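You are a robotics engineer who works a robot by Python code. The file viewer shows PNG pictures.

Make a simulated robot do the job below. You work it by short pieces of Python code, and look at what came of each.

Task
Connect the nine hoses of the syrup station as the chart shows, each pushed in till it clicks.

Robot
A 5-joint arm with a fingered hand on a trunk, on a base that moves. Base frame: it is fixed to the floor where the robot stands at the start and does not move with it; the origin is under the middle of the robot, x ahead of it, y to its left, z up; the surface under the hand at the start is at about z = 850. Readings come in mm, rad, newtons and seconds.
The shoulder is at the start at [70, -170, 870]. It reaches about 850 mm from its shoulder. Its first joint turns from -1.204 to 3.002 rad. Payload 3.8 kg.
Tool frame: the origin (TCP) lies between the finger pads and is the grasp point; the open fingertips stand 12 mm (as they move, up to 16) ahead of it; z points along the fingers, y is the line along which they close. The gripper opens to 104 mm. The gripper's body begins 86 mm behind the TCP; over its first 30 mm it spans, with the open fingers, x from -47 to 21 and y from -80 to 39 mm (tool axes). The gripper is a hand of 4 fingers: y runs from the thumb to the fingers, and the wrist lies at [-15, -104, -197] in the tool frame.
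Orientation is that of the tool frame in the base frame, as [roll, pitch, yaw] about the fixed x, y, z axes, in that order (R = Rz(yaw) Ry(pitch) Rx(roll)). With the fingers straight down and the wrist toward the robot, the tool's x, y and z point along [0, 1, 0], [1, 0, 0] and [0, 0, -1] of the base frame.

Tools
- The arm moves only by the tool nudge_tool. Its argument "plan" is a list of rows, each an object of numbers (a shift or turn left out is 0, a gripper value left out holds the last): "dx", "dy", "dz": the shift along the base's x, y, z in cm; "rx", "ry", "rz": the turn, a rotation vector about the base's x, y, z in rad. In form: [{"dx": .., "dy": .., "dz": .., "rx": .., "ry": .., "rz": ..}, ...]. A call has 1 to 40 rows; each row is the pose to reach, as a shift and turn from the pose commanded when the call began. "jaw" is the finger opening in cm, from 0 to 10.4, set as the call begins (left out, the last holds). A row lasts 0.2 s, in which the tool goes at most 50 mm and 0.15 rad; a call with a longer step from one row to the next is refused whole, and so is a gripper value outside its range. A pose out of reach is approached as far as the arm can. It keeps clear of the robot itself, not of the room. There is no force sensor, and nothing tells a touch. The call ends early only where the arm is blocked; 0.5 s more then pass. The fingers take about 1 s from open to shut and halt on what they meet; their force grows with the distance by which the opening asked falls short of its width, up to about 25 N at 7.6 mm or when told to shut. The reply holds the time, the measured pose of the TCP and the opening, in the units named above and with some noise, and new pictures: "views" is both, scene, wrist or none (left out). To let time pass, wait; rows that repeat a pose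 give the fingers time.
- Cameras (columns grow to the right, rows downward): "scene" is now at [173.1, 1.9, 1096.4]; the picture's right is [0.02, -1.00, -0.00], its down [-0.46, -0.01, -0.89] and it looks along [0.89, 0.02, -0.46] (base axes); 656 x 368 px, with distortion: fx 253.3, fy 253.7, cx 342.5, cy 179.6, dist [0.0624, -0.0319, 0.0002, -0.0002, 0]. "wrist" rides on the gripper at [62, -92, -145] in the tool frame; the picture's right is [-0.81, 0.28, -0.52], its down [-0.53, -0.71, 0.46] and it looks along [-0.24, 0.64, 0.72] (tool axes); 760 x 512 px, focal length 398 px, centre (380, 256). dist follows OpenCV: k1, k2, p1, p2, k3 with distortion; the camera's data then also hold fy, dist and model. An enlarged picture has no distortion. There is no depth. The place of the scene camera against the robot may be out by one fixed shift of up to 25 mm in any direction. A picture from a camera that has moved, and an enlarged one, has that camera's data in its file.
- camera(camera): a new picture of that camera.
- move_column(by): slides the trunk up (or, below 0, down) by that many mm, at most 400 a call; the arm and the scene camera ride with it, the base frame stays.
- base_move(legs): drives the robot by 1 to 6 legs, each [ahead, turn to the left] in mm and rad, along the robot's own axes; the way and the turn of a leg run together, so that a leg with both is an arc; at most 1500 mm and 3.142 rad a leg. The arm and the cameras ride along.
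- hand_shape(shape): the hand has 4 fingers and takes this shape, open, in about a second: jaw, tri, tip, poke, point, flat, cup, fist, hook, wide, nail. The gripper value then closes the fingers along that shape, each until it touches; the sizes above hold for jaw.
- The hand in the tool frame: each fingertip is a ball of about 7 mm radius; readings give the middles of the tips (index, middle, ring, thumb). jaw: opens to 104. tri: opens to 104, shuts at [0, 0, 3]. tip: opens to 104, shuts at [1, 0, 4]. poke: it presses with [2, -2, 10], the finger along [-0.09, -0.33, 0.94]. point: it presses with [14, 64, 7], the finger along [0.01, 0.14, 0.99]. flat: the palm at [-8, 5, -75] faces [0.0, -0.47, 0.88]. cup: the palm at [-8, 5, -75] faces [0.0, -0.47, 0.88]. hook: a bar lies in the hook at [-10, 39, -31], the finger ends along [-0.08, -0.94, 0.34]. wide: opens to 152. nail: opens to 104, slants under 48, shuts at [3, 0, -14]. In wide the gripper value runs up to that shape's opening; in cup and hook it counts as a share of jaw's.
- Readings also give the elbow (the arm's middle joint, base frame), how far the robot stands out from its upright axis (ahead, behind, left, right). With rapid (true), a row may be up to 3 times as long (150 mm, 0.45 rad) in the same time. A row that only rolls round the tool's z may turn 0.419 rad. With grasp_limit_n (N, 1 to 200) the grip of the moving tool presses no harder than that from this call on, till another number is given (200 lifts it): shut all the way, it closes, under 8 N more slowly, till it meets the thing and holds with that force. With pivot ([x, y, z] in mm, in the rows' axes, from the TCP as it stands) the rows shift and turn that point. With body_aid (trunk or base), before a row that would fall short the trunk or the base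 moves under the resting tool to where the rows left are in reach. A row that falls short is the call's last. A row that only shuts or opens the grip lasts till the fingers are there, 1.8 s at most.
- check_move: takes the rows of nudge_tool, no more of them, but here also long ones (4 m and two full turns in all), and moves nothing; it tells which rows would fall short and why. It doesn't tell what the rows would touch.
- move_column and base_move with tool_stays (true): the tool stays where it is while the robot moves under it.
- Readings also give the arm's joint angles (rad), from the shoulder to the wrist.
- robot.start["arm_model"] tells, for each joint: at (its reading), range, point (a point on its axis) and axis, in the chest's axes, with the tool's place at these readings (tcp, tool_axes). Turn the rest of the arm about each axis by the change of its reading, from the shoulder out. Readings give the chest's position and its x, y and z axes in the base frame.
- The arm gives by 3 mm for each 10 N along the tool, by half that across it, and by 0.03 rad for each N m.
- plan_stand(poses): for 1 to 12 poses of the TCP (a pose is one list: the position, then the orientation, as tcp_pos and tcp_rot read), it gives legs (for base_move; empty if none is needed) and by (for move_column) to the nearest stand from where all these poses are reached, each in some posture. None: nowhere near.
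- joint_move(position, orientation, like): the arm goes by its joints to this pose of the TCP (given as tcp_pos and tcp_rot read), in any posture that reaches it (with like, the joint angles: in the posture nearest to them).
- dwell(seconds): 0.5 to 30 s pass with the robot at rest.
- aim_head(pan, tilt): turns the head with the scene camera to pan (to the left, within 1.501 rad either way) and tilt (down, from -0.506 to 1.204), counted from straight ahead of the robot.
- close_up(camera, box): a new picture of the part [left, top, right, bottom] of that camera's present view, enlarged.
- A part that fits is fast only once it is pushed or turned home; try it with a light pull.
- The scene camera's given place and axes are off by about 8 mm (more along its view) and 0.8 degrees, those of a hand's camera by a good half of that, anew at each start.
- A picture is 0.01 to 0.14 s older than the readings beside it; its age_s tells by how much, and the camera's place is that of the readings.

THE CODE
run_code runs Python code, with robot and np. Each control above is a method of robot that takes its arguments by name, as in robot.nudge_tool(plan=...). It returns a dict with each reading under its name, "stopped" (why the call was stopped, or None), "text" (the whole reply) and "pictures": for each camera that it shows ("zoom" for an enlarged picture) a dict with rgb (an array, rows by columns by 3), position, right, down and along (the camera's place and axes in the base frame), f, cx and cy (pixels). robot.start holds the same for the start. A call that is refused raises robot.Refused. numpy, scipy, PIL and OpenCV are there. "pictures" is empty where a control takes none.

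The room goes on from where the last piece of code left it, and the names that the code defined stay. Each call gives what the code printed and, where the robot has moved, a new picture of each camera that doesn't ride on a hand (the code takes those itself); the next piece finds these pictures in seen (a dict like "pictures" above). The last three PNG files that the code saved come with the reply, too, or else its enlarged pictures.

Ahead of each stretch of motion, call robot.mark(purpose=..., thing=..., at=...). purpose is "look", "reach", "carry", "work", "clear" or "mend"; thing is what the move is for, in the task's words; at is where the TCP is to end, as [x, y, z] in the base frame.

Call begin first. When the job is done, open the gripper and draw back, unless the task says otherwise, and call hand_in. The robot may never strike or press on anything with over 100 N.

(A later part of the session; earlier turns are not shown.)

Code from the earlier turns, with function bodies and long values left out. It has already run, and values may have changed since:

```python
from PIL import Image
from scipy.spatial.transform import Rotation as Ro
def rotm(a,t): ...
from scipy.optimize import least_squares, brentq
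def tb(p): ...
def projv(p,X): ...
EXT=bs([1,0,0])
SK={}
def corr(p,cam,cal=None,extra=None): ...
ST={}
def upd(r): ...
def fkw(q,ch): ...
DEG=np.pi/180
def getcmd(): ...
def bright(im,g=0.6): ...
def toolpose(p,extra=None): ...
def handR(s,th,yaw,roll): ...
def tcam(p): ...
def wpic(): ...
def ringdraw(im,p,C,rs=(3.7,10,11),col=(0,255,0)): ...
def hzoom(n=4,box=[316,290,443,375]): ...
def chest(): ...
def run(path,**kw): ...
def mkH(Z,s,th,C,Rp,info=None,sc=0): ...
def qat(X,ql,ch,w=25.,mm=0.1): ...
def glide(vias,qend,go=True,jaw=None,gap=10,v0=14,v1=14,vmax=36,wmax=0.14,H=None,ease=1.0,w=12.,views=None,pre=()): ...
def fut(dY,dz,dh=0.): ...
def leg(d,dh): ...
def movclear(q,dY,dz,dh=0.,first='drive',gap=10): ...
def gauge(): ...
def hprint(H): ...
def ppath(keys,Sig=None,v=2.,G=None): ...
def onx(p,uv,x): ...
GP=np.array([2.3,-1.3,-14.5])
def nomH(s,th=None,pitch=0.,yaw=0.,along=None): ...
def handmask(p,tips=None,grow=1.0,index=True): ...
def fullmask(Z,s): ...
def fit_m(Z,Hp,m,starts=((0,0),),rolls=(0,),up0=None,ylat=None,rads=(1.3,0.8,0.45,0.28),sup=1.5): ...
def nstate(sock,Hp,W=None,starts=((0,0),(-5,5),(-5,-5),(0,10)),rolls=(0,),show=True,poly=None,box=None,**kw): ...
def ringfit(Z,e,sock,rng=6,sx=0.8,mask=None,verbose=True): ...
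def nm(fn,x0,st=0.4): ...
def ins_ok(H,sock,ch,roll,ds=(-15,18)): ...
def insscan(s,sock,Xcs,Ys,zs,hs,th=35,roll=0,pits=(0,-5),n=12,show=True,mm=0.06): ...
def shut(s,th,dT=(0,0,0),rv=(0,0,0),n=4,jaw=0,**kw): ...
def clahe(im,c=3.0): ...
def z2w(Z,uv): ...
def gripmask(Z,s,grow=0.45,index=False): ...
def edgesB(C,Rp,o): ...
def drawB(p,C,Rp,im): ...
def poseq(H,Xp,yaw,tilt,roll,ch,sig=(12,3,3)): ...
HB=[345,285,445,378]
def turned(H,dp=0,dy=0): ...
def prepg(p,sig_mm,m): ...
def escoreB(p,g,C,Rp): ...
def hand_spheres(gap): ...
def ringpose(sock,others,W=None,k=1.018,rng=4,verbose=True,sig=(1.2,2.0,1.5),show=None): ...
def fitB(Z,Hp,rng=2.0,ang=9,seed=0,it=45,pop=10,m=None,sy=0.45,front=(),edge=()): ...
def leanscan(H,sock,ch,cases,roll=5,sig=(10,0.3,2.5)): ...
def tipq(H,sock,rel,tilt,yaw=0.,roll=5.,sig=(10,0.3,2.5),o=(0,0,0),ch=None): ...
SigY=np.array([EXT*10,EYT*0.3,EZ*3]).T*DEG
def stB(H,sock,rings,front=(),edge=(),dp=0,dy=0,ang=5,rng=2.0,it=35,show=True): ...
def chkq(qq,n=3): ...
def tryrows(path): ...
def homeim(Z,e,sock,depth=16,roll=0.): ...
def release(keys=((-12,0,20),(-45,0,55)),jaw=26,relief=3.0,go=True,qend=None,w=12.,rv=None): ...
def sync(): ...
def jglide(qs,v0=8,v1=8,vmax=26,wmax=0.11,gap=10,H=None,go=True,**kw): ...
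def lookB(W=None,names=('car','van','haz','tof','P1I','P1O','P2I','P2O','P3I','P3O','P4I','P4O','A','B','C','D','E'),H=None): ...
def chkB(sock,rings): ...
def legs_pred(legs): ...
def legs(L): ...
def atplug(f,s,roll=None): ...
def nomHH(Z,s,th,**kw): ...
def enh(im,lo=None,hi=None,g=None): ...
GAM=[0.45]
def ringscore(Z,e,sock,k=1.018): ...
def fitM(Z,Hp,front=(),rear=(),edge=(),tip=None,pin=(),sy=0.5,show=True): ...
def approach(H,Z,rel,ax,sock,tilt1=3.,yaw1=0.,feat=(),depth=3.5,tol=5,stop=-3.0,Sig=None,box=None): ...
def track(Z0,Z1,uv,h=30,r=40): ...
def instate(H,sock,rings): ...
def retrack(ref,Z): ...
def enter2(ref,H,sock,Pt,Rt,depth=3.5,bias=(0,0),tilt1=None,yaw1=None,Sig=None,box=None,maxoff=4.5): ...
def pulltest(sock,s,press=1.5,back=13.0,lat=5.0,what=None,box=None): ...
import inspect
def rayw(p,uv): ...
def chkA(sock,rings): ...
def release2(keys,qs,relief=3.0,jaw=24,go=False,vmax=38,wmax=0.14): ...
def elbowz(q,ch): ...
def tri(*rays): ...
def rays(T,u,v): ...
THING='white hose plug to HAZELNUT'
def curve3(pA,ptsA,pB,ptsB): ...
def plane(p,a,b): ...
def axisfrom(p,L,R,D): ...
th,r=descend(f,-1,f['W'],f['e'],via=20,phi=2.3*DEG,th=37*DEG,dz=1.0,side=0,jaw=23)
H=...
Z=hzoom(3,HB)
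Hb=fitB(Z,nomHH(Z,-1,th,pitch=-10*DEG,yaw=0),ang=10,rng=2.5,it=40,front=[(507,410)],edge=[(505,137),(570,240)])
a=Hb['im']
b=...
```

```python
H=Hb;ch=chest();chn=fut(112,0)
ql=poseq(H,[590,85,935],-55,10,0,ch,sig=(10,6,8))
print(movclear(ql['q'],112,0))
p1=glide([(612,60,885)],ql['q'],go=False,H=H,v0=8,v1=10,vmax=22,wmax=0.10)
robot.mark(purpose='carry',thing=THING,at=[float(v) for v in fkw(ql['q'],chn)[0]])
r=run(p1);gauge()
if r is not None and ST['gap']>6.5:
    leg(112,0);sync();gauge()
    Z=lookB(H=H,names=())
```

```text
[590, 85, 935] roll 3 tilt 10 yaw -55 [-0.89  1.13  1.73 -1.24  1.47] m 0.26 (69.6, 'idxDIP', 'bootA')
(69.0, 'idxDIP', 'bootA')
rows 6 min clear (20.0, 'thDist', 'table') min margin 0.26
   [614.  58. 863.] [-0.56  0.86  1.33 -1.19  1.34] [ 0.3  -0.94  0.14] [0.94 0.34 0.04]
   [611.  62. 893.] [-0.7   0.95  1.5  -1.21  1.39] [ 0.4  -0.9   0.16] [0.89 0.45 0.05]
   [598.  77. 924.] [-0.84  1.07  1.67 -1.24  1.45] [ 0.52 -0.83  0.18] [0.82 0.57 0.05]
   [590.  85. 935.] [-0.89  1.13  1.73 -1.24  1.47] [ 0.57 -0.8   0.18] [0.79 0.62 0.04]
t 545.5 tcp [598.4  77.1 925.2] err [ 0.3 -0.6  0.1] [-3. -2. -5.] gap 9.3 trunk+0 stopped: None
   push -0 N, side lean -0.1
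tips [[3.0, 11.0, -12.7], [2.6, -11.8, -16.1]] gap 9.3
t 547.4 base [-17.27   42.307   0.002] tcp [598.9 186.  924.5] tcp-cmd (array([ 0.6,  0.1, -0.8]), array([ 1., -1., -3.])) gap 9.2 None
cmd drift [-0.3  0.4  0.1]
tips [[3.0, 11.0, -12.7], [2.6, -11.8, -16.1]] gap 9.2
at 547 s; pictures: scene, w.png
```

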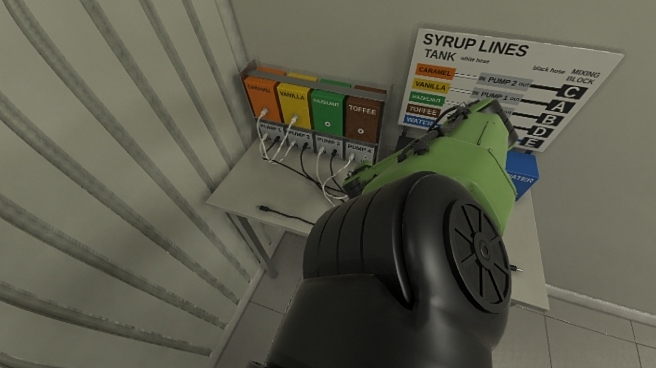

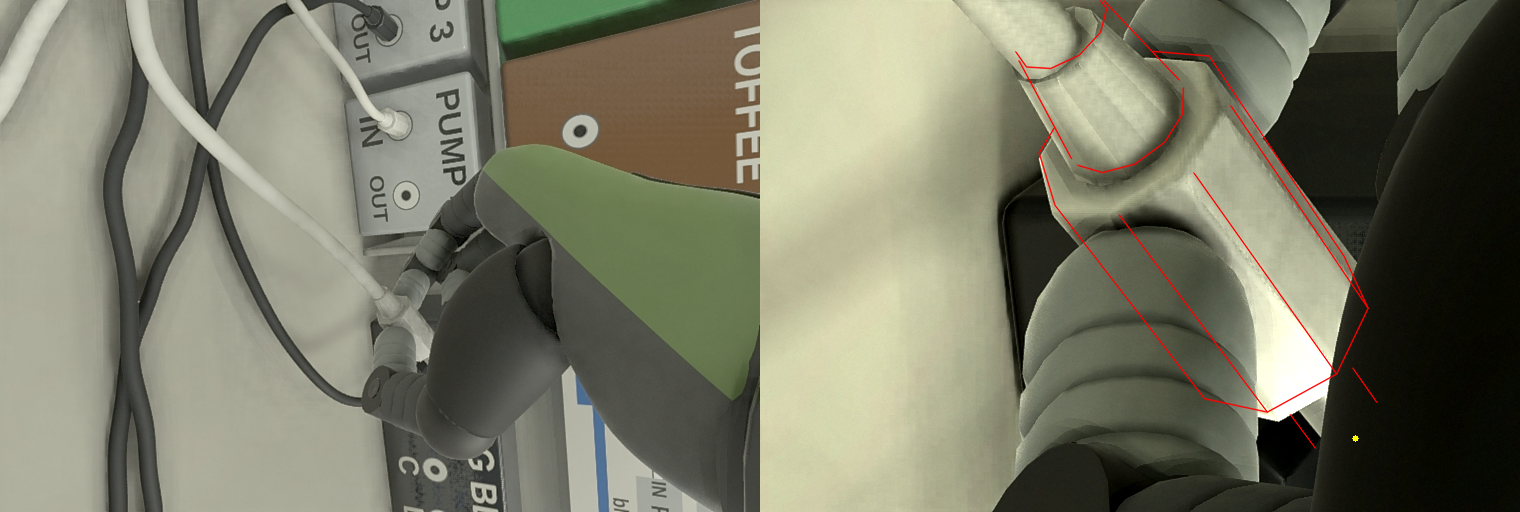

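```python
Hn=turned(H,-3,0);hprint(Hn)
q=tipq(Hn,'haz',(-15,0,0.5),8,roll=0,o=(0.5,-1.2,0.3))
p1=glide([(578,265,975),(595,350,1008),(640,390,1013)],q['q'],go=False,H=Hn,v0=9,v1=6,vmax=24,wmax=0.09);print(tryrows(p1))
```

```text
in hand: along,side,up [3.83 0.39 1.81] pitch,yaw,roll [-11.3  -2.1  -9.3] merit 0.0 tip [-28.3  -2.   -1.8]
tip (-15, 0, 0.5) roll 2 tilt 8.0 yaw 0.0 theta 32 [-0.71  1.4   1.25 -0.1   0.98] m 0.44 (29.6, 'ringPIP', 'rack')
rows 16 min clear (29.6, 'ringPIP', 'rack') min margin 0.23
   [589. 198. 938.] [-0.89  1.14  1.75 -1.25  1.46] [ 0.58 -0.78  0.24] [0.78 0.63 0.04]
   [581. 231. 958.] [-0.92  1.23  1.82 -1.23  1.4 ] [ 0.69 -0.67  0.27] [0.67 0.74 0.01]
   [578. 271. 977.] [-0.92  1.32  1.85 -1.2   1.32] [ 0.78 -0.55  0.3 ] [ 0.54  0.84 -0.01]
   [584. 311. 995.] [-0.89  1.38  1.84 -1.13  1.24] [ 0.84 -0.43  0.32] [ 0.42  0.91 -0.02]
   [ 596.  352. 1007.] [-0.85  1.44  1.78 -0.99  1.16] [ 0.9  -0.3   0.33] [ 0.29  0.96 -0.03]
   [ 625.  383. 1012.] [-0.83  1.48  1.62 -0.71  1.1 ] [ 0.94 -0.17  0.3 ] [ 0.15  0.99 -0.04]
   [ 655.  394. 1012.] [-0.83  1.5   1.45 -0.41  1.06] [ 0.97 -0.04  0.24] [ 0.02  1.   -0.05]
   [ 674.  395. 1011.] [-0.77  1.45  1.29 -0.13  1.02] [0.99 0.02 0.14] [-0.05  1.    0.  ]
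   [ 681.  395. 1010.] [-0.71  1.4   1.25 -0.1   0.98] [0.99 0.   0.14] [-0.04  1.    0.04]
every row is in reach
at 547 s; pictures: scene
```

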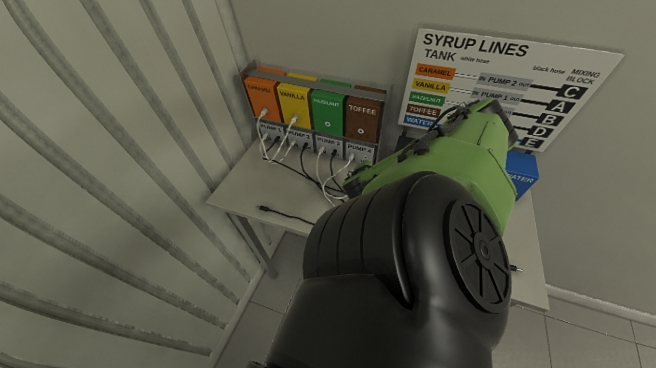

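```python
q=tipq(Hn,'haz',(-13,0,0.5),8,roll=4,o=(0.5,-1.2,0.3),sig=(10,0.3,2.5))
qm=qat([592,320,1000],np.array([-0.76,1.25,1.75,-1.05,1.15]),chest(),w=40);print(qm.round(2))
qn=qat([640,385,1014],np.array([-0.66,1.3,1.5,-0.6,1.0]),chest(),w=60);print(qn.round(2))
jglide([qm,qn,q['q']],go=False,H=Hn,v0=9,v1=6,vmax=24,wmax=0.09)
```

```text
tip (-13, 0, 0.5) roll 3 tilt 8.0 yaw -0.0 theta 32 [-0.7   1.39  1.24 -0.09  0.97] m 0.45 (27.6, 'ringPIP', 'rack')
[-0.79  1.31  1.81 -1.15  1.13]
[-0.7   1.37  1.55 -0.68  0.99]
rows 16 min clear (27.6, 'ringPIP', 'rack') min margin 0.27
   [590. 199. 938.] [-0.88  1.13  1.74 -1.25  1.45] [ 0.57 -0.79  0.24]
   [591. 236. 956.] [-0.86  1.19  1.77 -1.24  1.36] [ 0.66 -0.7   0.27]
   [592. 276. 977.] [-0.83  1.25  1.8  -1.21  1.25] [ 0.75 -0.59  0.31]
   [593. 316. 997.] [-0.79  1.31  1.81 -1.16  1.15] [ 0.82 -0.46  0.34]
   [ 605.  356. 1007.] [-0.74  1.34  1.74 -1.    1.05] [ 0.88 -0.34  0.33]
   [ 637.  385. 1011.] [-0.7   1.36  1.58 -0.73  0.99] [ 0.93 -0.23  0.3 ]
   [ 662.  396. 1008.] [-0.7   1.38  1.42 -0.43  0.98] [ 0.97 -0.12  0.23]
   [ 681.  396. 1010.] [-0.7   1.39  1.26 -0.13  0.97] [ 0.99 -0.01  0.15]
every row is in reach
at 547 s; pictures: scene
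```

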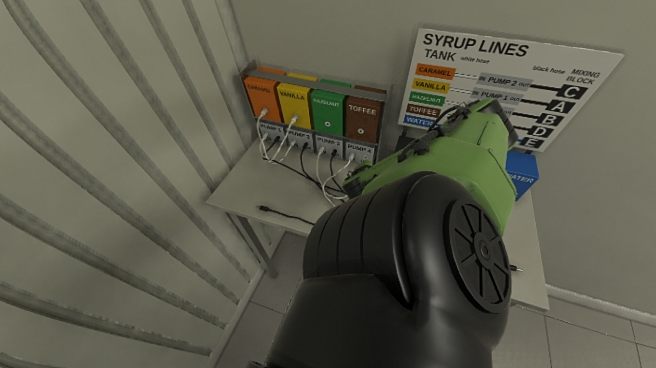

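```python
robot.mark(purpose='carry',thing=THING,at=[float(v) for v in q['P']])
jglide([qm,qn,q['q']],H=Hn,v0=9,v1=6,vmax=24,wmax=0.09);gauge()
Z=lookB(H=Hn,names=('haz','tof','P4O'))
```

```text
rows 16 min clear (27.6, 'ringPIP', 'rack') min margin 0.27
t 550.8 tcp [692.  398.9 998.6] err [-1.1  1.2 -0.9] [5. 1. 0.] gap 9.2 trunk+0 stopped: None
   push -0 N, side lean -0.1
tips [[2.4, 11.5, -14.1], [2.6, -11.8, -16.1]] gap 9.2
at 553 s; pictures: scene, w.png
```

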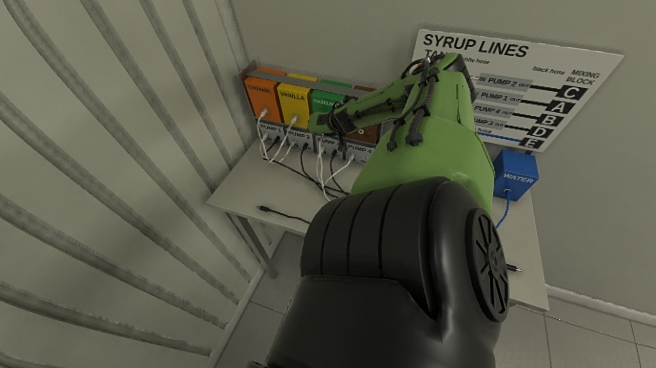

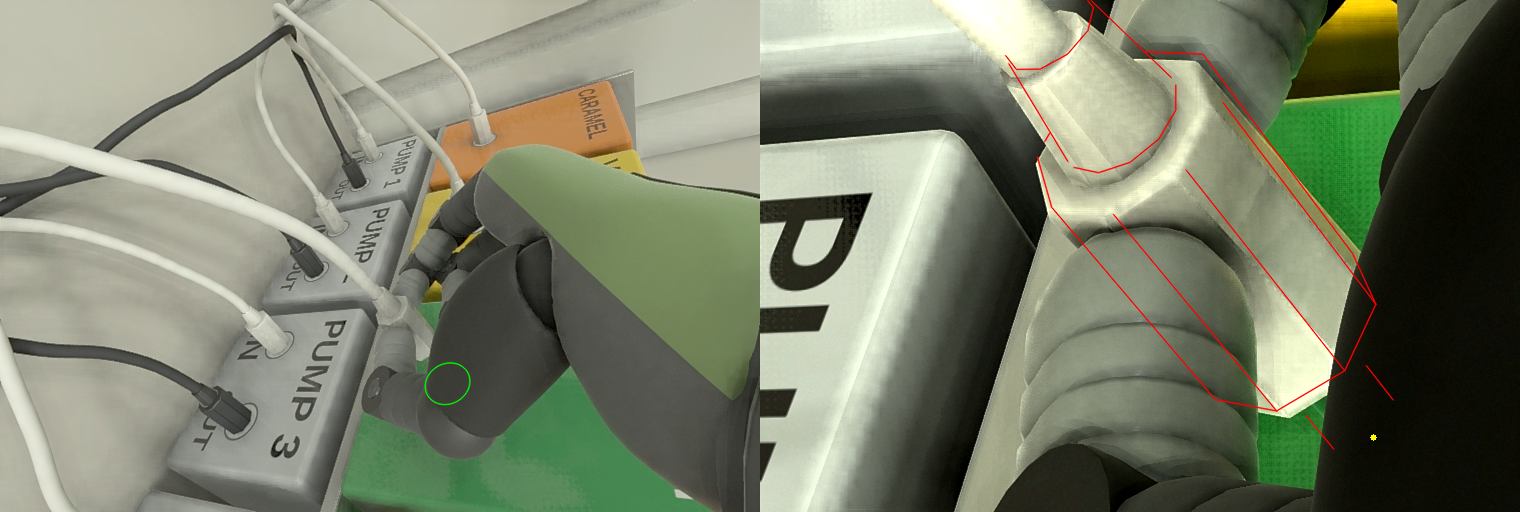

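```python
W,e,scs=ringpose(None,['P3I','P3O','car','P2O','P2I'],show='z.png')
for sub in (['P3I','P3O'],['P2O','P2I','car']):ringpose(None,sub)
Z=hzoom(2,HB)
H=fitB(Z,turned(H,-4,0),ang=7,rng=2.0,it=40,front=[(528,417)],edge=[(510,133),(580,230)])
Pt,Rt=toolpose(W,e);print('tip',tb(Pt+Rt@H['tip']-SK['haz']).round(1),'axis',(np.arcsin(tb(Rt@H['e'])[1:])/DEG).round(1),'tool-cmd',tb(Pt-getcmd()[0]).round(1),'theta %.0f'%(np.arcsin(Rt[:,2]@EXT)/DEG))
Image.fromarray(np.hstack([H['im'],enh(Z['rgb'])])).save('w.png')
```

```text
ring offset [0.83 0.72 1.07] {'P3I': 0.26, 'P3O': 0.23, 'car': 0.22, 'P2O': 0.14, 'P2I': 0.23}
ring offset [0.59 0.56 1.22] {'P3I': 0.26, 'P3O': 0.25}
ring offset [0.86 0.63 1.23] {'P2O': 0.14, 'P2I': 0.25, 'car': 0.23}
others [(5.9, [-29.8, -2.5, -6.3]), (5.9, [-29.9, -2.4, -6.2]), (5.7, [-29.9, -2.6, -6.4]), (4.0, [-29.5, -2.1, -3.0])]
in hand: along,side,up [ 3.57 -0.37  2.28] pitch,yaw,roll [-19.7  -1.7  -3.2] merit 5.9 tip [-29.8  -2.5  -6.3]
tips rel. plug (along, side, up): index [-4.5 13.1 -1.2] thumb [ -4.6 -10.3   0.4]
tip [-16.4  -1.3   4. ] axis [-0.1 16.6] tool-cmd [-1.8 -1.6 -1. ] theta 32
at 556 s; pictures: z.png, w.png
```

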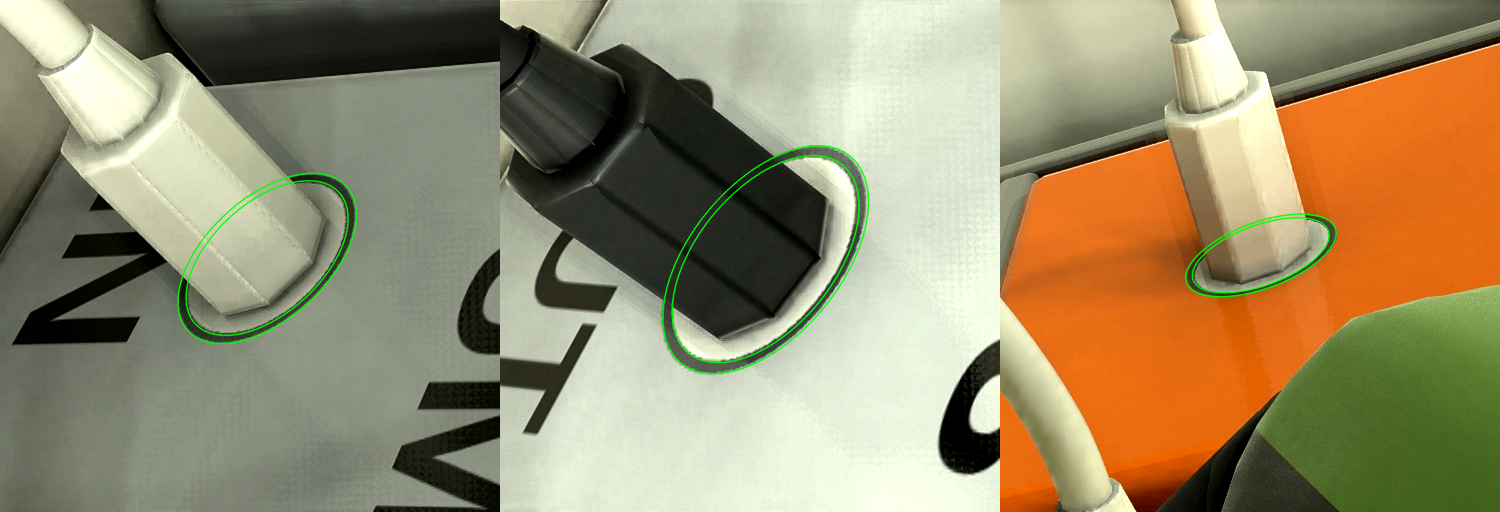

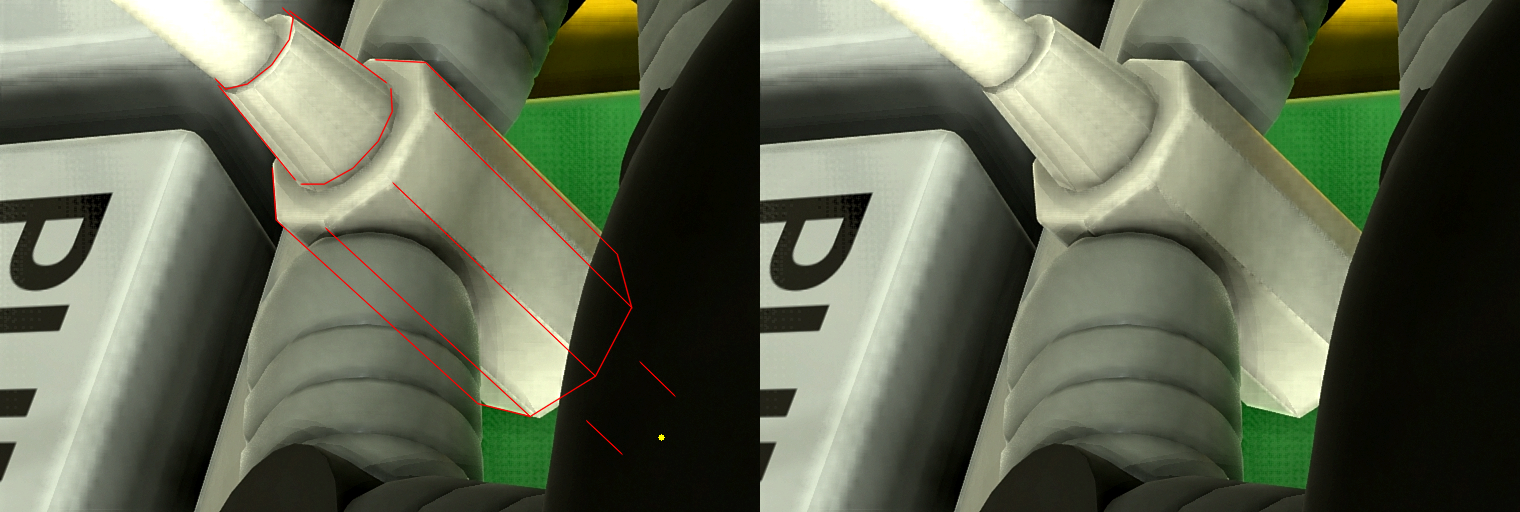

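```python
Z2=hzoom(2,HB);print([track(Z,Z2,uv,16)[0] for uv in [(538,417),(427,62),(275,190),(240,85)]])
ref=dict(Z=Z,front=[(538,417),(483,402)],rear=[(427,62),(273,163),(277,220)],edge=[(500,132),(590,222),(500,174),(570,243),(480,267),(560,338),(500,385)])
H=fitM(Z2,H,**retrack(ref,Z2))
print('tip',tb(Pt+Rt@H['tip']-SK['haz']).round(1),'axis',(np.arcsin(tb(Rt@H['e'])[1:])/DEG).round(1))
for tl in (9,11,13,15):tipq(H,'haz',(3.5,0,0),tl,roll=3)
g=clahe(Z2['rgb']);Image.fromarray(np.hstack([H['im'],np.dstack([g]*3) if g.ndim==2 else g])).save('w.png')
```

```text
[array([0, 0]), array([0, 0]), array([0, 0]), array([0, 0])]
cost [np.float64(181.8), np.float64(181.8), np.float64(181.8), np.float64(181.8)] tip sd [0.27 0.32 0.45]
in hand: along,side,up [4.3  0.67 2.18] pitch,yaw,roll [-24.7  -7.8   2.4] merit 10.0 tip [-30.7  -4.2  -8.4]
tips rel. plug (along, side, up): index [-6.3 11.5  0.1] thumb [ -4.  -11.8   0.7]
tip [-16.6  -3.2   6.1] axis [-5.9 21.3]
tip (3.5, 0, 0) roll 24 tilt 8.3 yaw -4.2 theta 20 [-0.34  1.14  0.75  0.59  0.82] m 0.72 (5.0, 'ringPIP', 'rack')
tip (3.5, 0, 0) roll 22 tilt 10.5 yaw -3.3 theta 22 [-0.37  1.15  0.79  0.55  0.79] m 0.75 (6.4, 'ringPIP', 'rack')
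tip (3.5, 0, 0) roll 20 tilt 12.6 yaw -2.5 theta 23 [-0.4   1.17  0.82  0.51  0.77] m 0.75 (7.6, 'ringKn', 'rack')
tip (3.5, 0, 0) roll 18 tilt 14.8 yaw -1.8 theta 25 [-0.42  1.18  0.86  0.45  0.75] m 0.73 (8.6, 'ringKn', 'rack')
at 556 s; pictures: w.png
```

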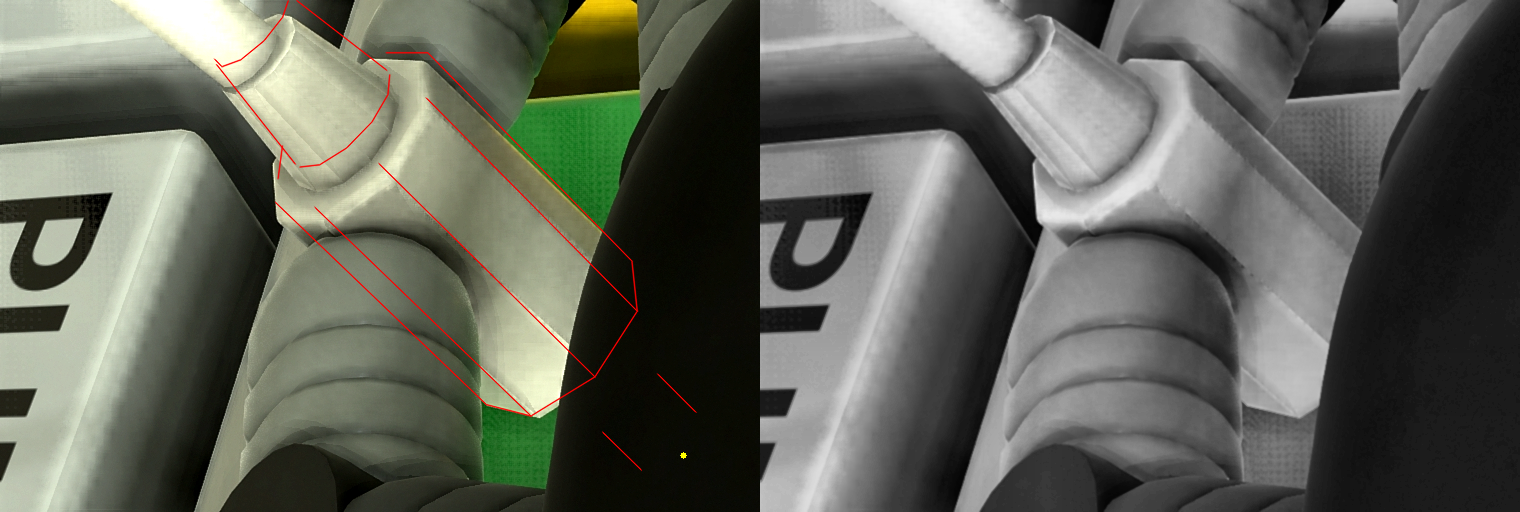

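```python
H0=nomHH(Z2,-1,th,pitch=-21*DEG,yaw=-2*DEG,along=3.8)
H0=mkH(Z2,-1,th,H0['C']+handR(-1,th,0,0)@np.array([0,-0.4,0.9]),H0['R']@rotm(np.array([1.,0,0]),19*DEG));hprint(H0)
Hs_=[fitB(Z2,H0,ang=5,rng=1.5,it=35,seed=sd,front=[(538,417),(483,402)],edge=[(500,132),(590,222),(500,174),(570,243),(480,267),(560,338),(500,385)]) for sd in (0,1)]
H=max(Hs_,key=lambda h:h['sc'])
print('tip',tb(Pt+Rt@H['tip']-SK['haz']).round(1),'axis',(np.arcsin(tb(Rt@H['e'])[1:])/DEG).round(1))
Image.fromarray(np.hstack([h['im'] for h in Hs_])).save('w.png')
for tl in (9,11,13,15):tipq(H,'haz',(3.5,0,0),tl,roll=3)
```

```text
in hand: along,side,up [ 3.8  -0.4   0.92] pitch,yaw,roll [-0.4 -0.  -3.5] merit 0.0 tip [-25.   -1.7   3.7]
others [(12.5, [-29.8, -2.9, -7.7]), (9.5, [-29.6, -2.0, -6.7]), (6.7, [-30.8, -0.3, -3.9]), (-65.5, [-30.5, 0.8, 5.9])]
in hand: along,side,up [ 3.   -0.74  2.83] pitch,yaw,roll [-21.   -1.8  -2.9] merit 12.5 tip [-29.8  -2.9  -7.7]
tips rel. plug (along, side, up): index [-4.2 13.4 -1.8] thumb [-4.2 -9.9 -0.2]
others [(-17.7, [-37.7, 18.1, 26.7]), (-18.1, [-36.2, 16.6, 24.2]), (-34.0, [-35.2, 15.1, 22.7]), (-65.5, [-30.5, 0.8, 5.9])]
in hand: along,side,up [29.62 11.06 -3.21] pitch,yaw,roll [ 13.8  17.2 -13.4] merit -17.7 tip [-37.7  18.1  26.7]
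tips rel. plug (along, side, up): index [-27.5  10.4  -3.9] thumb [-35.8 -11.5  -4.3]
tip [-17.1  -1.8   5.1] axis [-0.3 17.8]
tip (3.5, 0, 0) roll 16 tilt 8.9 yaw -0.7 theta 23 [-0.48  1.23  0.94  0.33  0.91] m 0.67 (4.9, 'ringPIP', 'rack')
tip (3.5, 0, 0) roll 14 tilt 11.0 yaw -0.5 theta 25 [-0.5   1.24  0.97  0.27  0.89] m 0.65 (6.0, 'ringPIP', 'rack')
tip (3.5, 0, 0) roll 13 tilt 13.0 yaw -0.3 theta 27 [-0.51  1.25  1.01  0.22  0.87] m 0.64 (7.1, 'ringPIP', 'rack')
tip (3.5, 0, 0) roll 11 tilt 15.0 yaw -0.2 theta 29 [-0.53  1.25  1.04  0.16  0.84] m 0.63 (8.1, 'ringPIP', 'rack')
at 556 s; pictures: w.png
```

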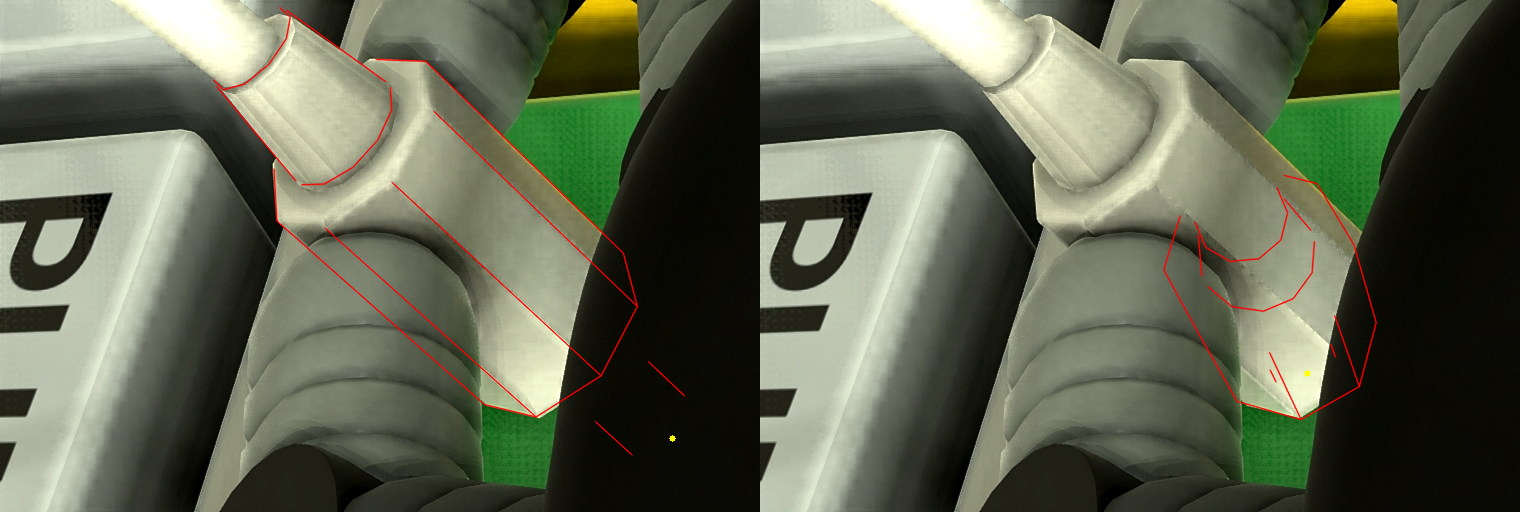

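```python
H=Hs_[0];ZR=Z2
def modelpts(H):
    an=np.pi/8+np.arange(8)*np.pi/4;U=np.stack([0*an,np.cos(an),np.sin(an)],1)
    an2=np.arange(16)*np.pi/8;U2=np.stack([0*an2,np.cos(an2),np.sin(an2)],1)
    return np.vstack([U*8+[13,0,0],U*7.8+[-12.2,0,0],U2*3.8+[-26,0,0],U2*5.4+[-13.5,0,0]])
def trackpose(H,Z0,Z1,uvs,h=16,verbose=True):
    p=tcam(Z0);M=modelpts(H);uv0=projv(p,H['C']+M@H['R'].T);L=[]
    for uv in uvs:
        i=np.argmin(((uv0-uv)**2).sum(1));d,m=track(Z0,Z1,uv,h,r=34)
        if m>0.6:L.append((i,d))
    if verbose:print('tracked',[d.tolist() for i,d in L])
    if not L or max(np.abs(d).max() for i,d in L)<=1:return dict(H,im=drawB(tcam(Z1),H['C'],H['R'],enh(Z1['rgb']))),False
    e=H['e'];Xp=H['C']+e*((GP-H['C'])@e)
    def pose(x):Rr=Ro.from_rotvec(x[3:]).as_matrix();return Xp+x[:3]+Rr@(H['C']-Xp),Rr@H['R']
    def res(x):
        C,R=pose(x);uv=projv(p,C+M@R.T);return np.concatenate([np.concatenate([(uv[i]-uv0[i]-d)/1.2 for i,d in L]),x[:3]/0.6,x[3:]/(np.array([2.5,6,2.5])*DEG)])
    r=least_squares(res,np.zeros(6),loss='soft_l1');C,R=pose(r.x);Hn=mkH(Z1,H['s'],H['th'],C,R,None,10);Hn['im']=drawB(tcam(Z1),C,R,enh(Z1['rgb']))
    if verbose:print('cost %.1f'%r.cost,'tip moved',(Hn['tip']-H['tip']).round(1));hprint(Hn)
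    return Hn,True
UV=[(538,417),(427,62),(368,60),(273,165),(228,88),(290,18),(315,187)]
rel=tb(Pt+Rt@H['tip']-SK['haz']);dT=np.array([-4.5,0,0])-rel;rv=(0,5,0)
run(ppath([(dT*[0.6,1,1],rv,4.5),(dT,rv,3.5)],G=H['tip'],Sig=SigY));gauge()
W,e,scs=ringpose(None,['P3I','P3O','car','P2I']);Pt,Rt=toolpose(W,e)
Z=hzoom(2,HB);H2,mv=trackpose(H,ZR,Z,UV)
print('tip',tb(Pt+Rt@H2['tip']-SK['haz']).round(1),'axis',(np.arcsin(tb(Rt@H2['e'])[1:])/DEG).round(1),'tool-cmd',tb(Pt-getcmd()[0]).round(1),'theta %.0f'%(np.arcsin(Rt[:,2]@EXT)/DEG))
Image.fromarray(np.hstack([ringdraw(H2['im'].copy(),corr(Z,'wrist',extra=e),SK['haz'],rs=(3.7,11.2)),enh(Z['rgb'])])).save('w.png')
```

```text
rows 5 u [ 0.78 -0.02 -0.02] q [-0.56  1.28  1.07  0.13  0.93] (12.5, 'ringPIP', 'rack')
t 557.5 tcp [703.6 401.6 996.3] err [-0.2 -0.7 -0.6] [ 2. -2. -2.] gap 9.5 trunk+0 stopped: None
   push -0 N, side lean -0.1
tips [[3.1, 9.6, -14.7], [2.6, -14.2, -15.4]] gap 9.5
ring offset [0.71 1.14 0.09] {'P3I': 0.25, 'P3O': 0.23, 'car': 0.05, 'P2I': 0.19}
tracked [[17, -32], [-14, -3], [-6, 1], [-23, 4], [-15, 28], [8, 34], [-1, 12]]
cost 58.2 tip moved [ 0.2  5.3 -0.8]
in hand: along,side,up [2.75 0.52 2.76] pitch,yaw,roll [-22.3   6.8  -5.1] merit 10.0 tip [-29.6   2.4  -8.5]
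tip [-4.2  5.4  1.9] axis [ 5.3 15.7] tool-cmd [-0.7 -1.2 -0.7] theta 28
at 566 s; pictures: scene, w.png
```

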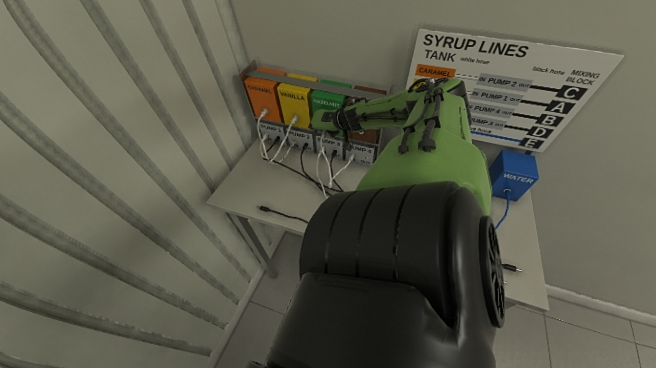

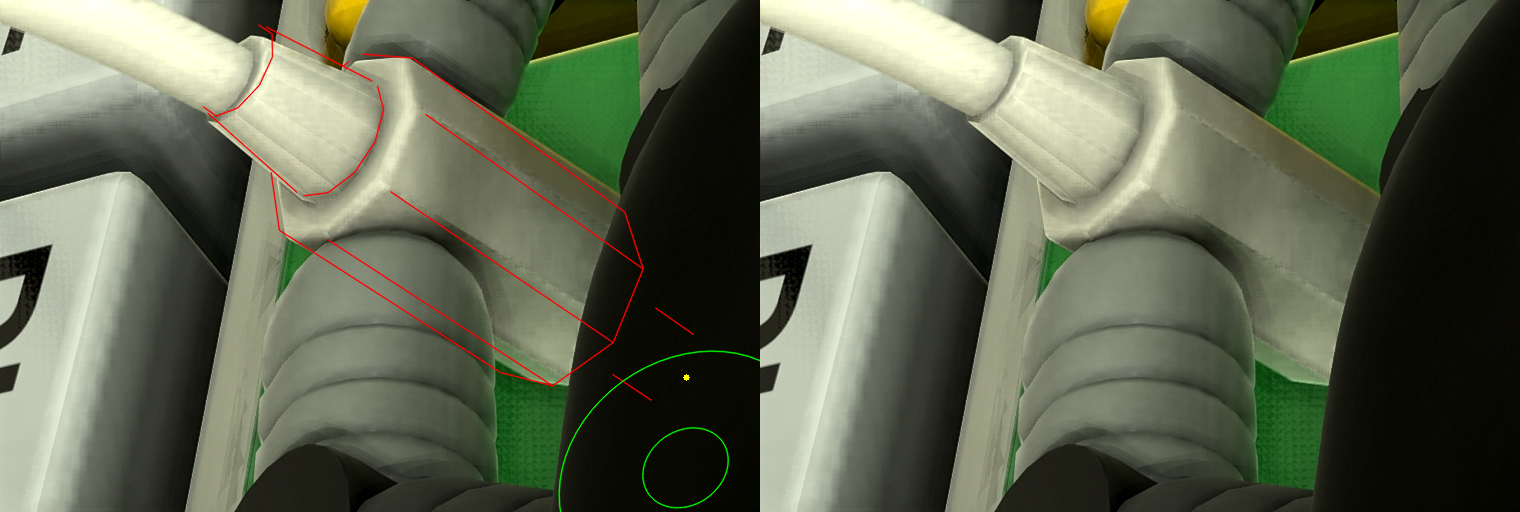

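```python
Z=hzoom(2,HB)
Hs_=[fitB(Z,turned(H2,dp,0),ang=7,rng=1.8,it=40,seed=sd,front=[(533,382)],edge=[(500,118),(600,186),(510,368)]) for sd,dp in ((0,-5),(1,-9))]
for h in Hs_:print('tip',tb(Pt+Rt@h['tip']-SK['haz']).round(1),'axis',(np.arcsin(tb(Rt@h['e'])[1:])/DEG).round(1))
Image.fromarray(np.hstack([h['im'] for h in Hs_])).save('w.png')
g=clahe(Z['rgb']);Image.fromarray(np.hstack([bright(wpic()['rgb']),np.dstack([g]*3) if g.ndim==2 else g])).save('z.png')
```

```text
others [(5.9, [-30.6, -2.1, -15.9]), (5.7, [-29.3, 1.7, -11.3]), (5.7, [-30.8, -1.8, -15.5]), (2.2, [-30.7, 1.0, -13.5])]
in hand: along,side,up [ 1.15 -1.07  5.34] pitch,yaw,roll [-31.1   0.6   8.1] merit 5.9 tip [-30.7  -2.1 -15.9]
tips rel. plug (along, side, up): index [-4.4 12.  -3.9] thumb [ -4.2 -11.8  -3. ]
others [(5.9, [-29.9, 1.8, -11.0]), (5.9, [-29.9, 1.7, -11.1]), (5.7, [-29.4, 1.8, -11.1]), (4.7, [-31.0, 0.5, -12.6])]
in hand: along,side,up [1.92 0.17 3.97] pitch,yaw,roll [-24.3   6.4 -22.1] merit 5.9 tip [-29.9   1.8 -11. ]
tips rel. plug (along, side, up): index [-3.1 11.  -3.3] thumb [ -5.2 -12.7  -1.4]
tip [-6.6 -0.4  7.9] axis [-2.  23.2]
tip [-5.1  4.3  4.1] axis [ 4.5 17.6]
at 576 s; pictures: w.png, z.png
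```

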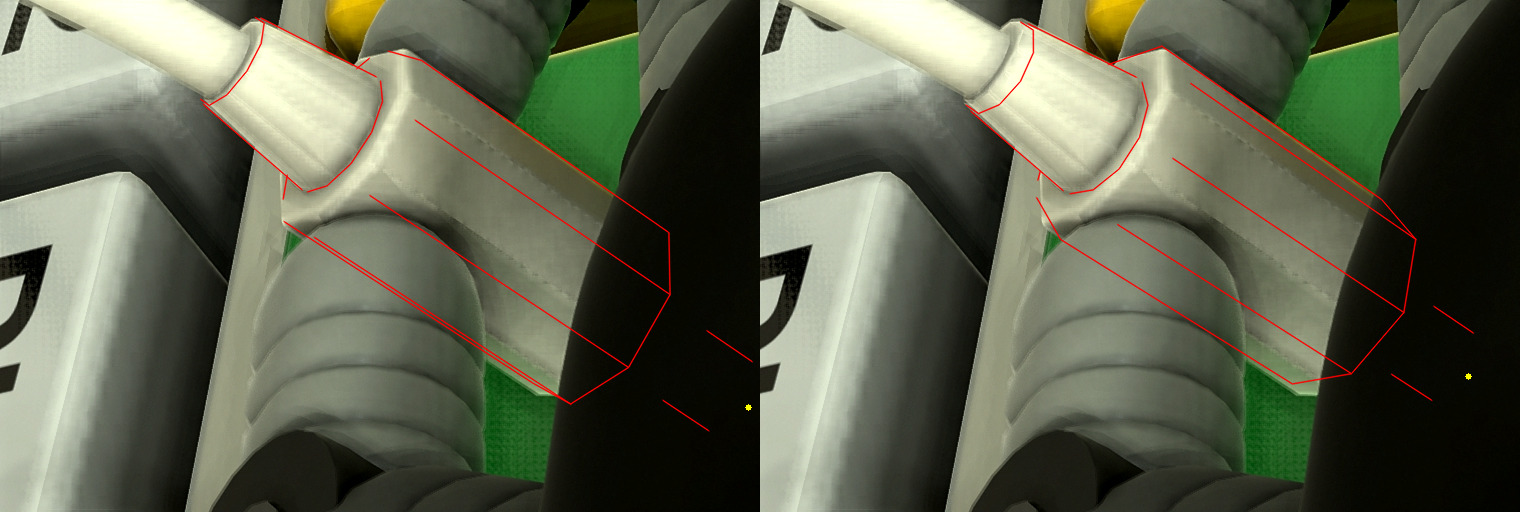

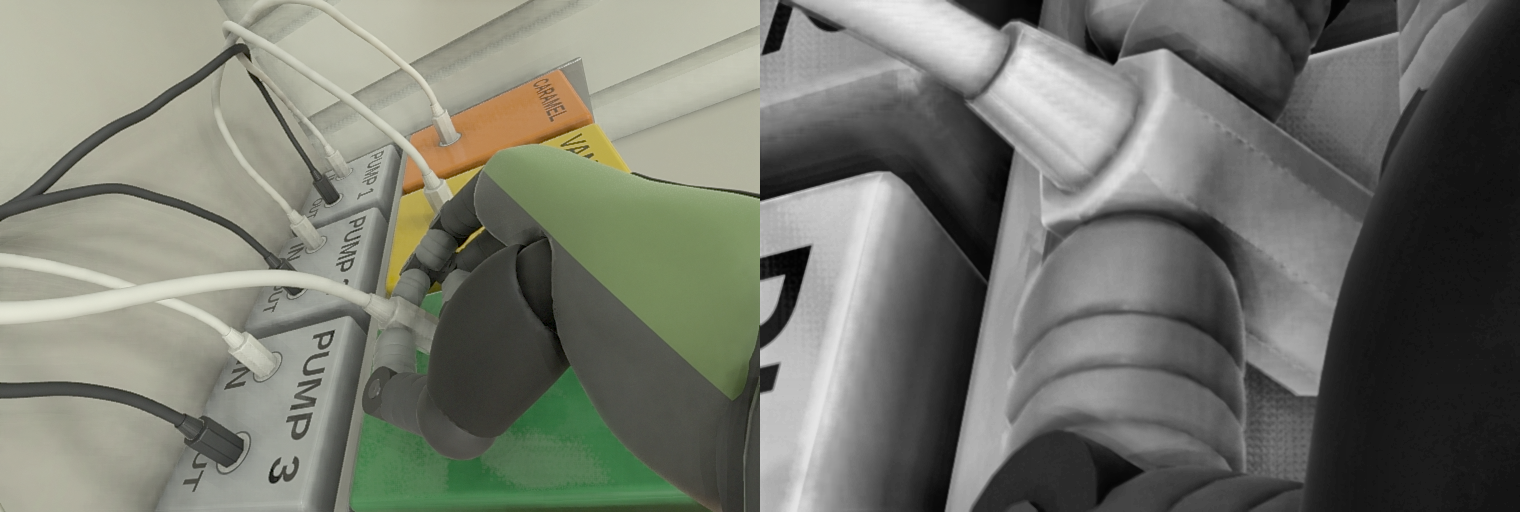

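```python
Za=hzoom(1,HB);r=robot.camera(camera='wrist');Zb=hzoom(1,HB)
print([track(Z,Za,uv,16)[0].tolist() for uv in [(537,393),(405,50),(255,22),(205,100),(380,220)]],[track(Za,Zb,uv,16)[0].tolist() for uv in [(537,393),(405,50),(255,22),(205,100),(380,220)]])
print(r['text'][:900])
Image.fromarray(np.hstack([enh(Zb['rgb']),np.dstack([clahe(Zb['rgb'])]*3) if clahe(Zb['rgb']).ndim==2 else clahe(Zb['rgb'])])).save('w.png')
```

```text
[[14, -11], [-6, 11], [-12, 26], [-5, 26], [6, 17]] [[16, -17], [-5, -6], [0, -1], [0, 10], [22, -9]]
taken
at 583 s; pictures: w.png
```

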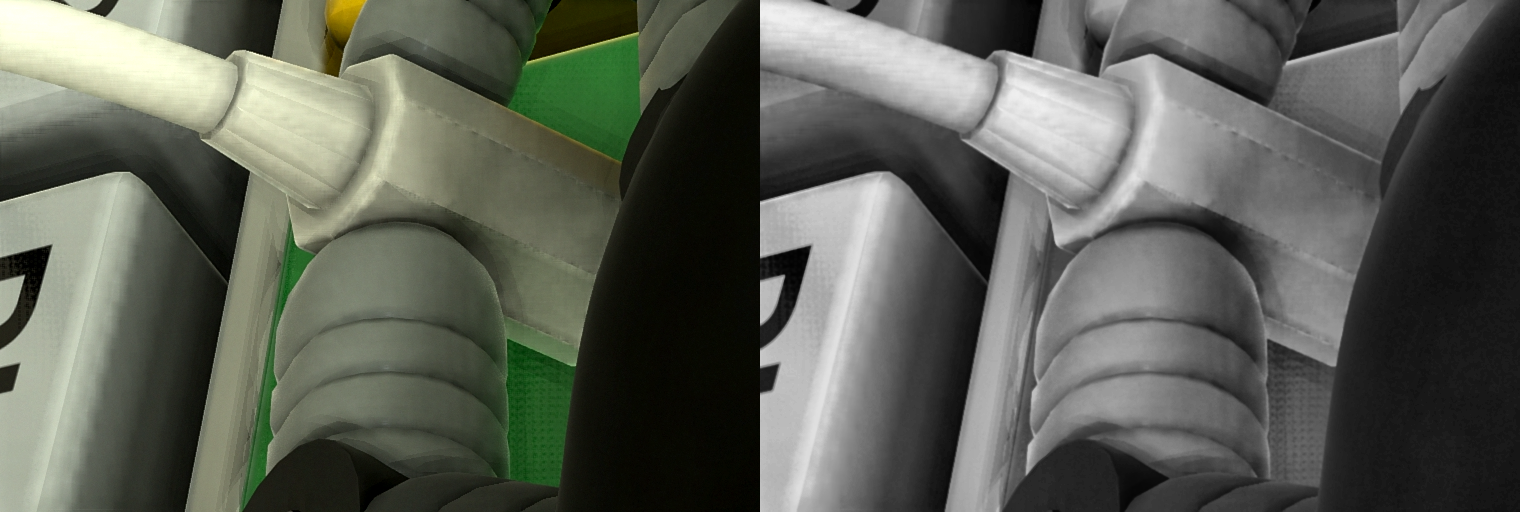

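```python
r=robot.dwell(seconds=0.5);upd(r);gauge()
Z=hzoom(1,HB);ZR=Z
def hstart(Z,pitch,yaw,up=2.5,along=3.5,roll=0):
    h=nomH(-1,th,pitch=pitch,yaw=yaw,along=along);R0=handR(-1,th,0,0)
    return mkH(Z,-1,th,h['C']+h['R'][:,2]*up,h['R']@rotm(np.array([1.,0,0]),roll*DEG))
g=clahe(Z['rgb']);h=hstart(Z,-38,5)
Image.fromarray(np.hstack([drawB(tcam(Z),h['C'],h['R'],enh(Z['rgb'])),np.dstack([g]*3) if g.ndim==2 else g])).save('w.png')
```

```text
tips [[4.5, 11.7, -14.5], [3.9, -13.8, -15.5]] gap 9.1
at 589 s; pictures: scene, w.png
```

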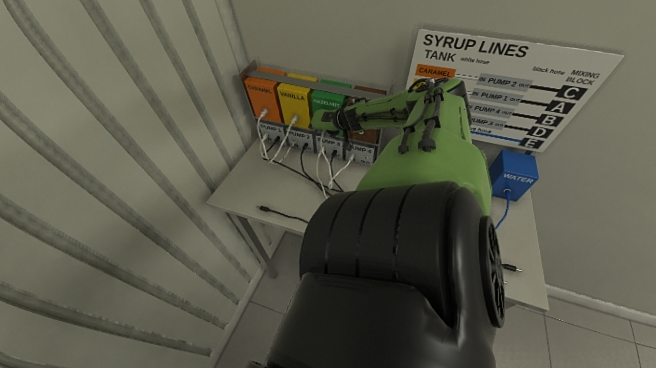

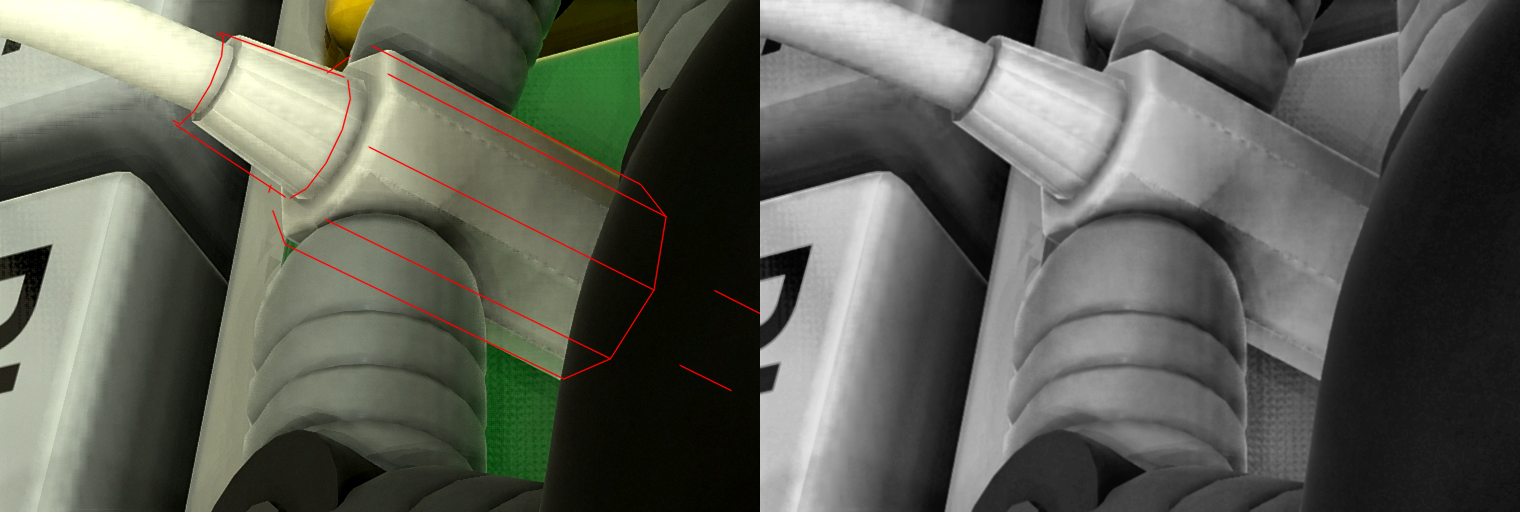

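```python
Hs_=[fitB(Z,hstart(Z,p_,y_,up=2.5,along=4.3,roll=ro),ang=6,rng=1.5,it=35,seed=sd,edge=[(500,110),(600,166),(500,347),(555,377),(470,132),(600,203),(500,243),(580,285),(500,324),(560,357)]) for sd,p_,y_,ro in ((0,-36,5,12),(1,-33,7,12),(2,-39,2,12))]
for h in Hs_:print('tip',tb(Pt+Rt@h['tip']-SK['haz']).round(1),'axis',(np.arcsin(tb(Rt@h['e'])[1:])/DEG).round(1))
Hs_.sort(key=lambda h:-h['sc'])
Image.fromarray(np.hstack([h['im'] for h in Hs_[:2]])).save('w.png')
```

```text
others [(8.3, [-30.8, 1.5, -16.0]), (8.3, [-30.9, 1.7, -15.8]), (8.3, [-30.9, 1.6, -16.0]), (8.2, [-30.9, 0.8, -17.3])]
in hand: along,side,up [2.21 0.61 4.1 ] pitch,yaw,roll [-34.5   5.3  -9.5] merit 8.3 tip [-30.8   1.5 -16. ]
tips rel. plug (along, side, up): index [-5.4 12.7 -2.8] thumb [ -6.8 -12.7  -0.5]
others [(8.3, [-30.9, 1.6, -16.0]), (8.3, [-30.9, 1.7, -15.8]), (8.2, [-30.9, 0.8, -17.2]), (7.8, [-30.5, 1.6, -15.9])]
in hand: along,side,up [2.44 0.77 3.97] pitch,yaw,roll [-34.9   5.1  -9.4] merit 8.3 tip [-30.9   1.6 -16. ]
tips rel. plug (along, side, up): index [-5.6 12.6 -2.5] thumb [ -6.8 -12.8  -0.2]
others [(8.2, [-30.9, 0.8, -17.3]), (8.2, [-30.9, 0.8, -17.2]), (8.2, [-30.9, 0.8, -17.3]), (8.2, [-30.9, 0.8, -17.3])]
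in hand: along,side,up [2.27 0.63 4.15] pitch,yaw,roll [-37.    3.6  -8.3] merit 8.2 tip [-30.9   0.8 -17.3]
tips rel. plug (along, side, up): index [-5.9 12.6 -2.4] thumb [ -6.5 -12.8  -0.4]
tip [-6.6  3.1  8.8] axis [ 1.2 27.3]
tip [-6.5  3.2  8.8] axis [ 0.9 27.6]
tip [-7.1  2.1  9.8] axis [-0.8 29.5]
at 589 s; pictures: w.png
```

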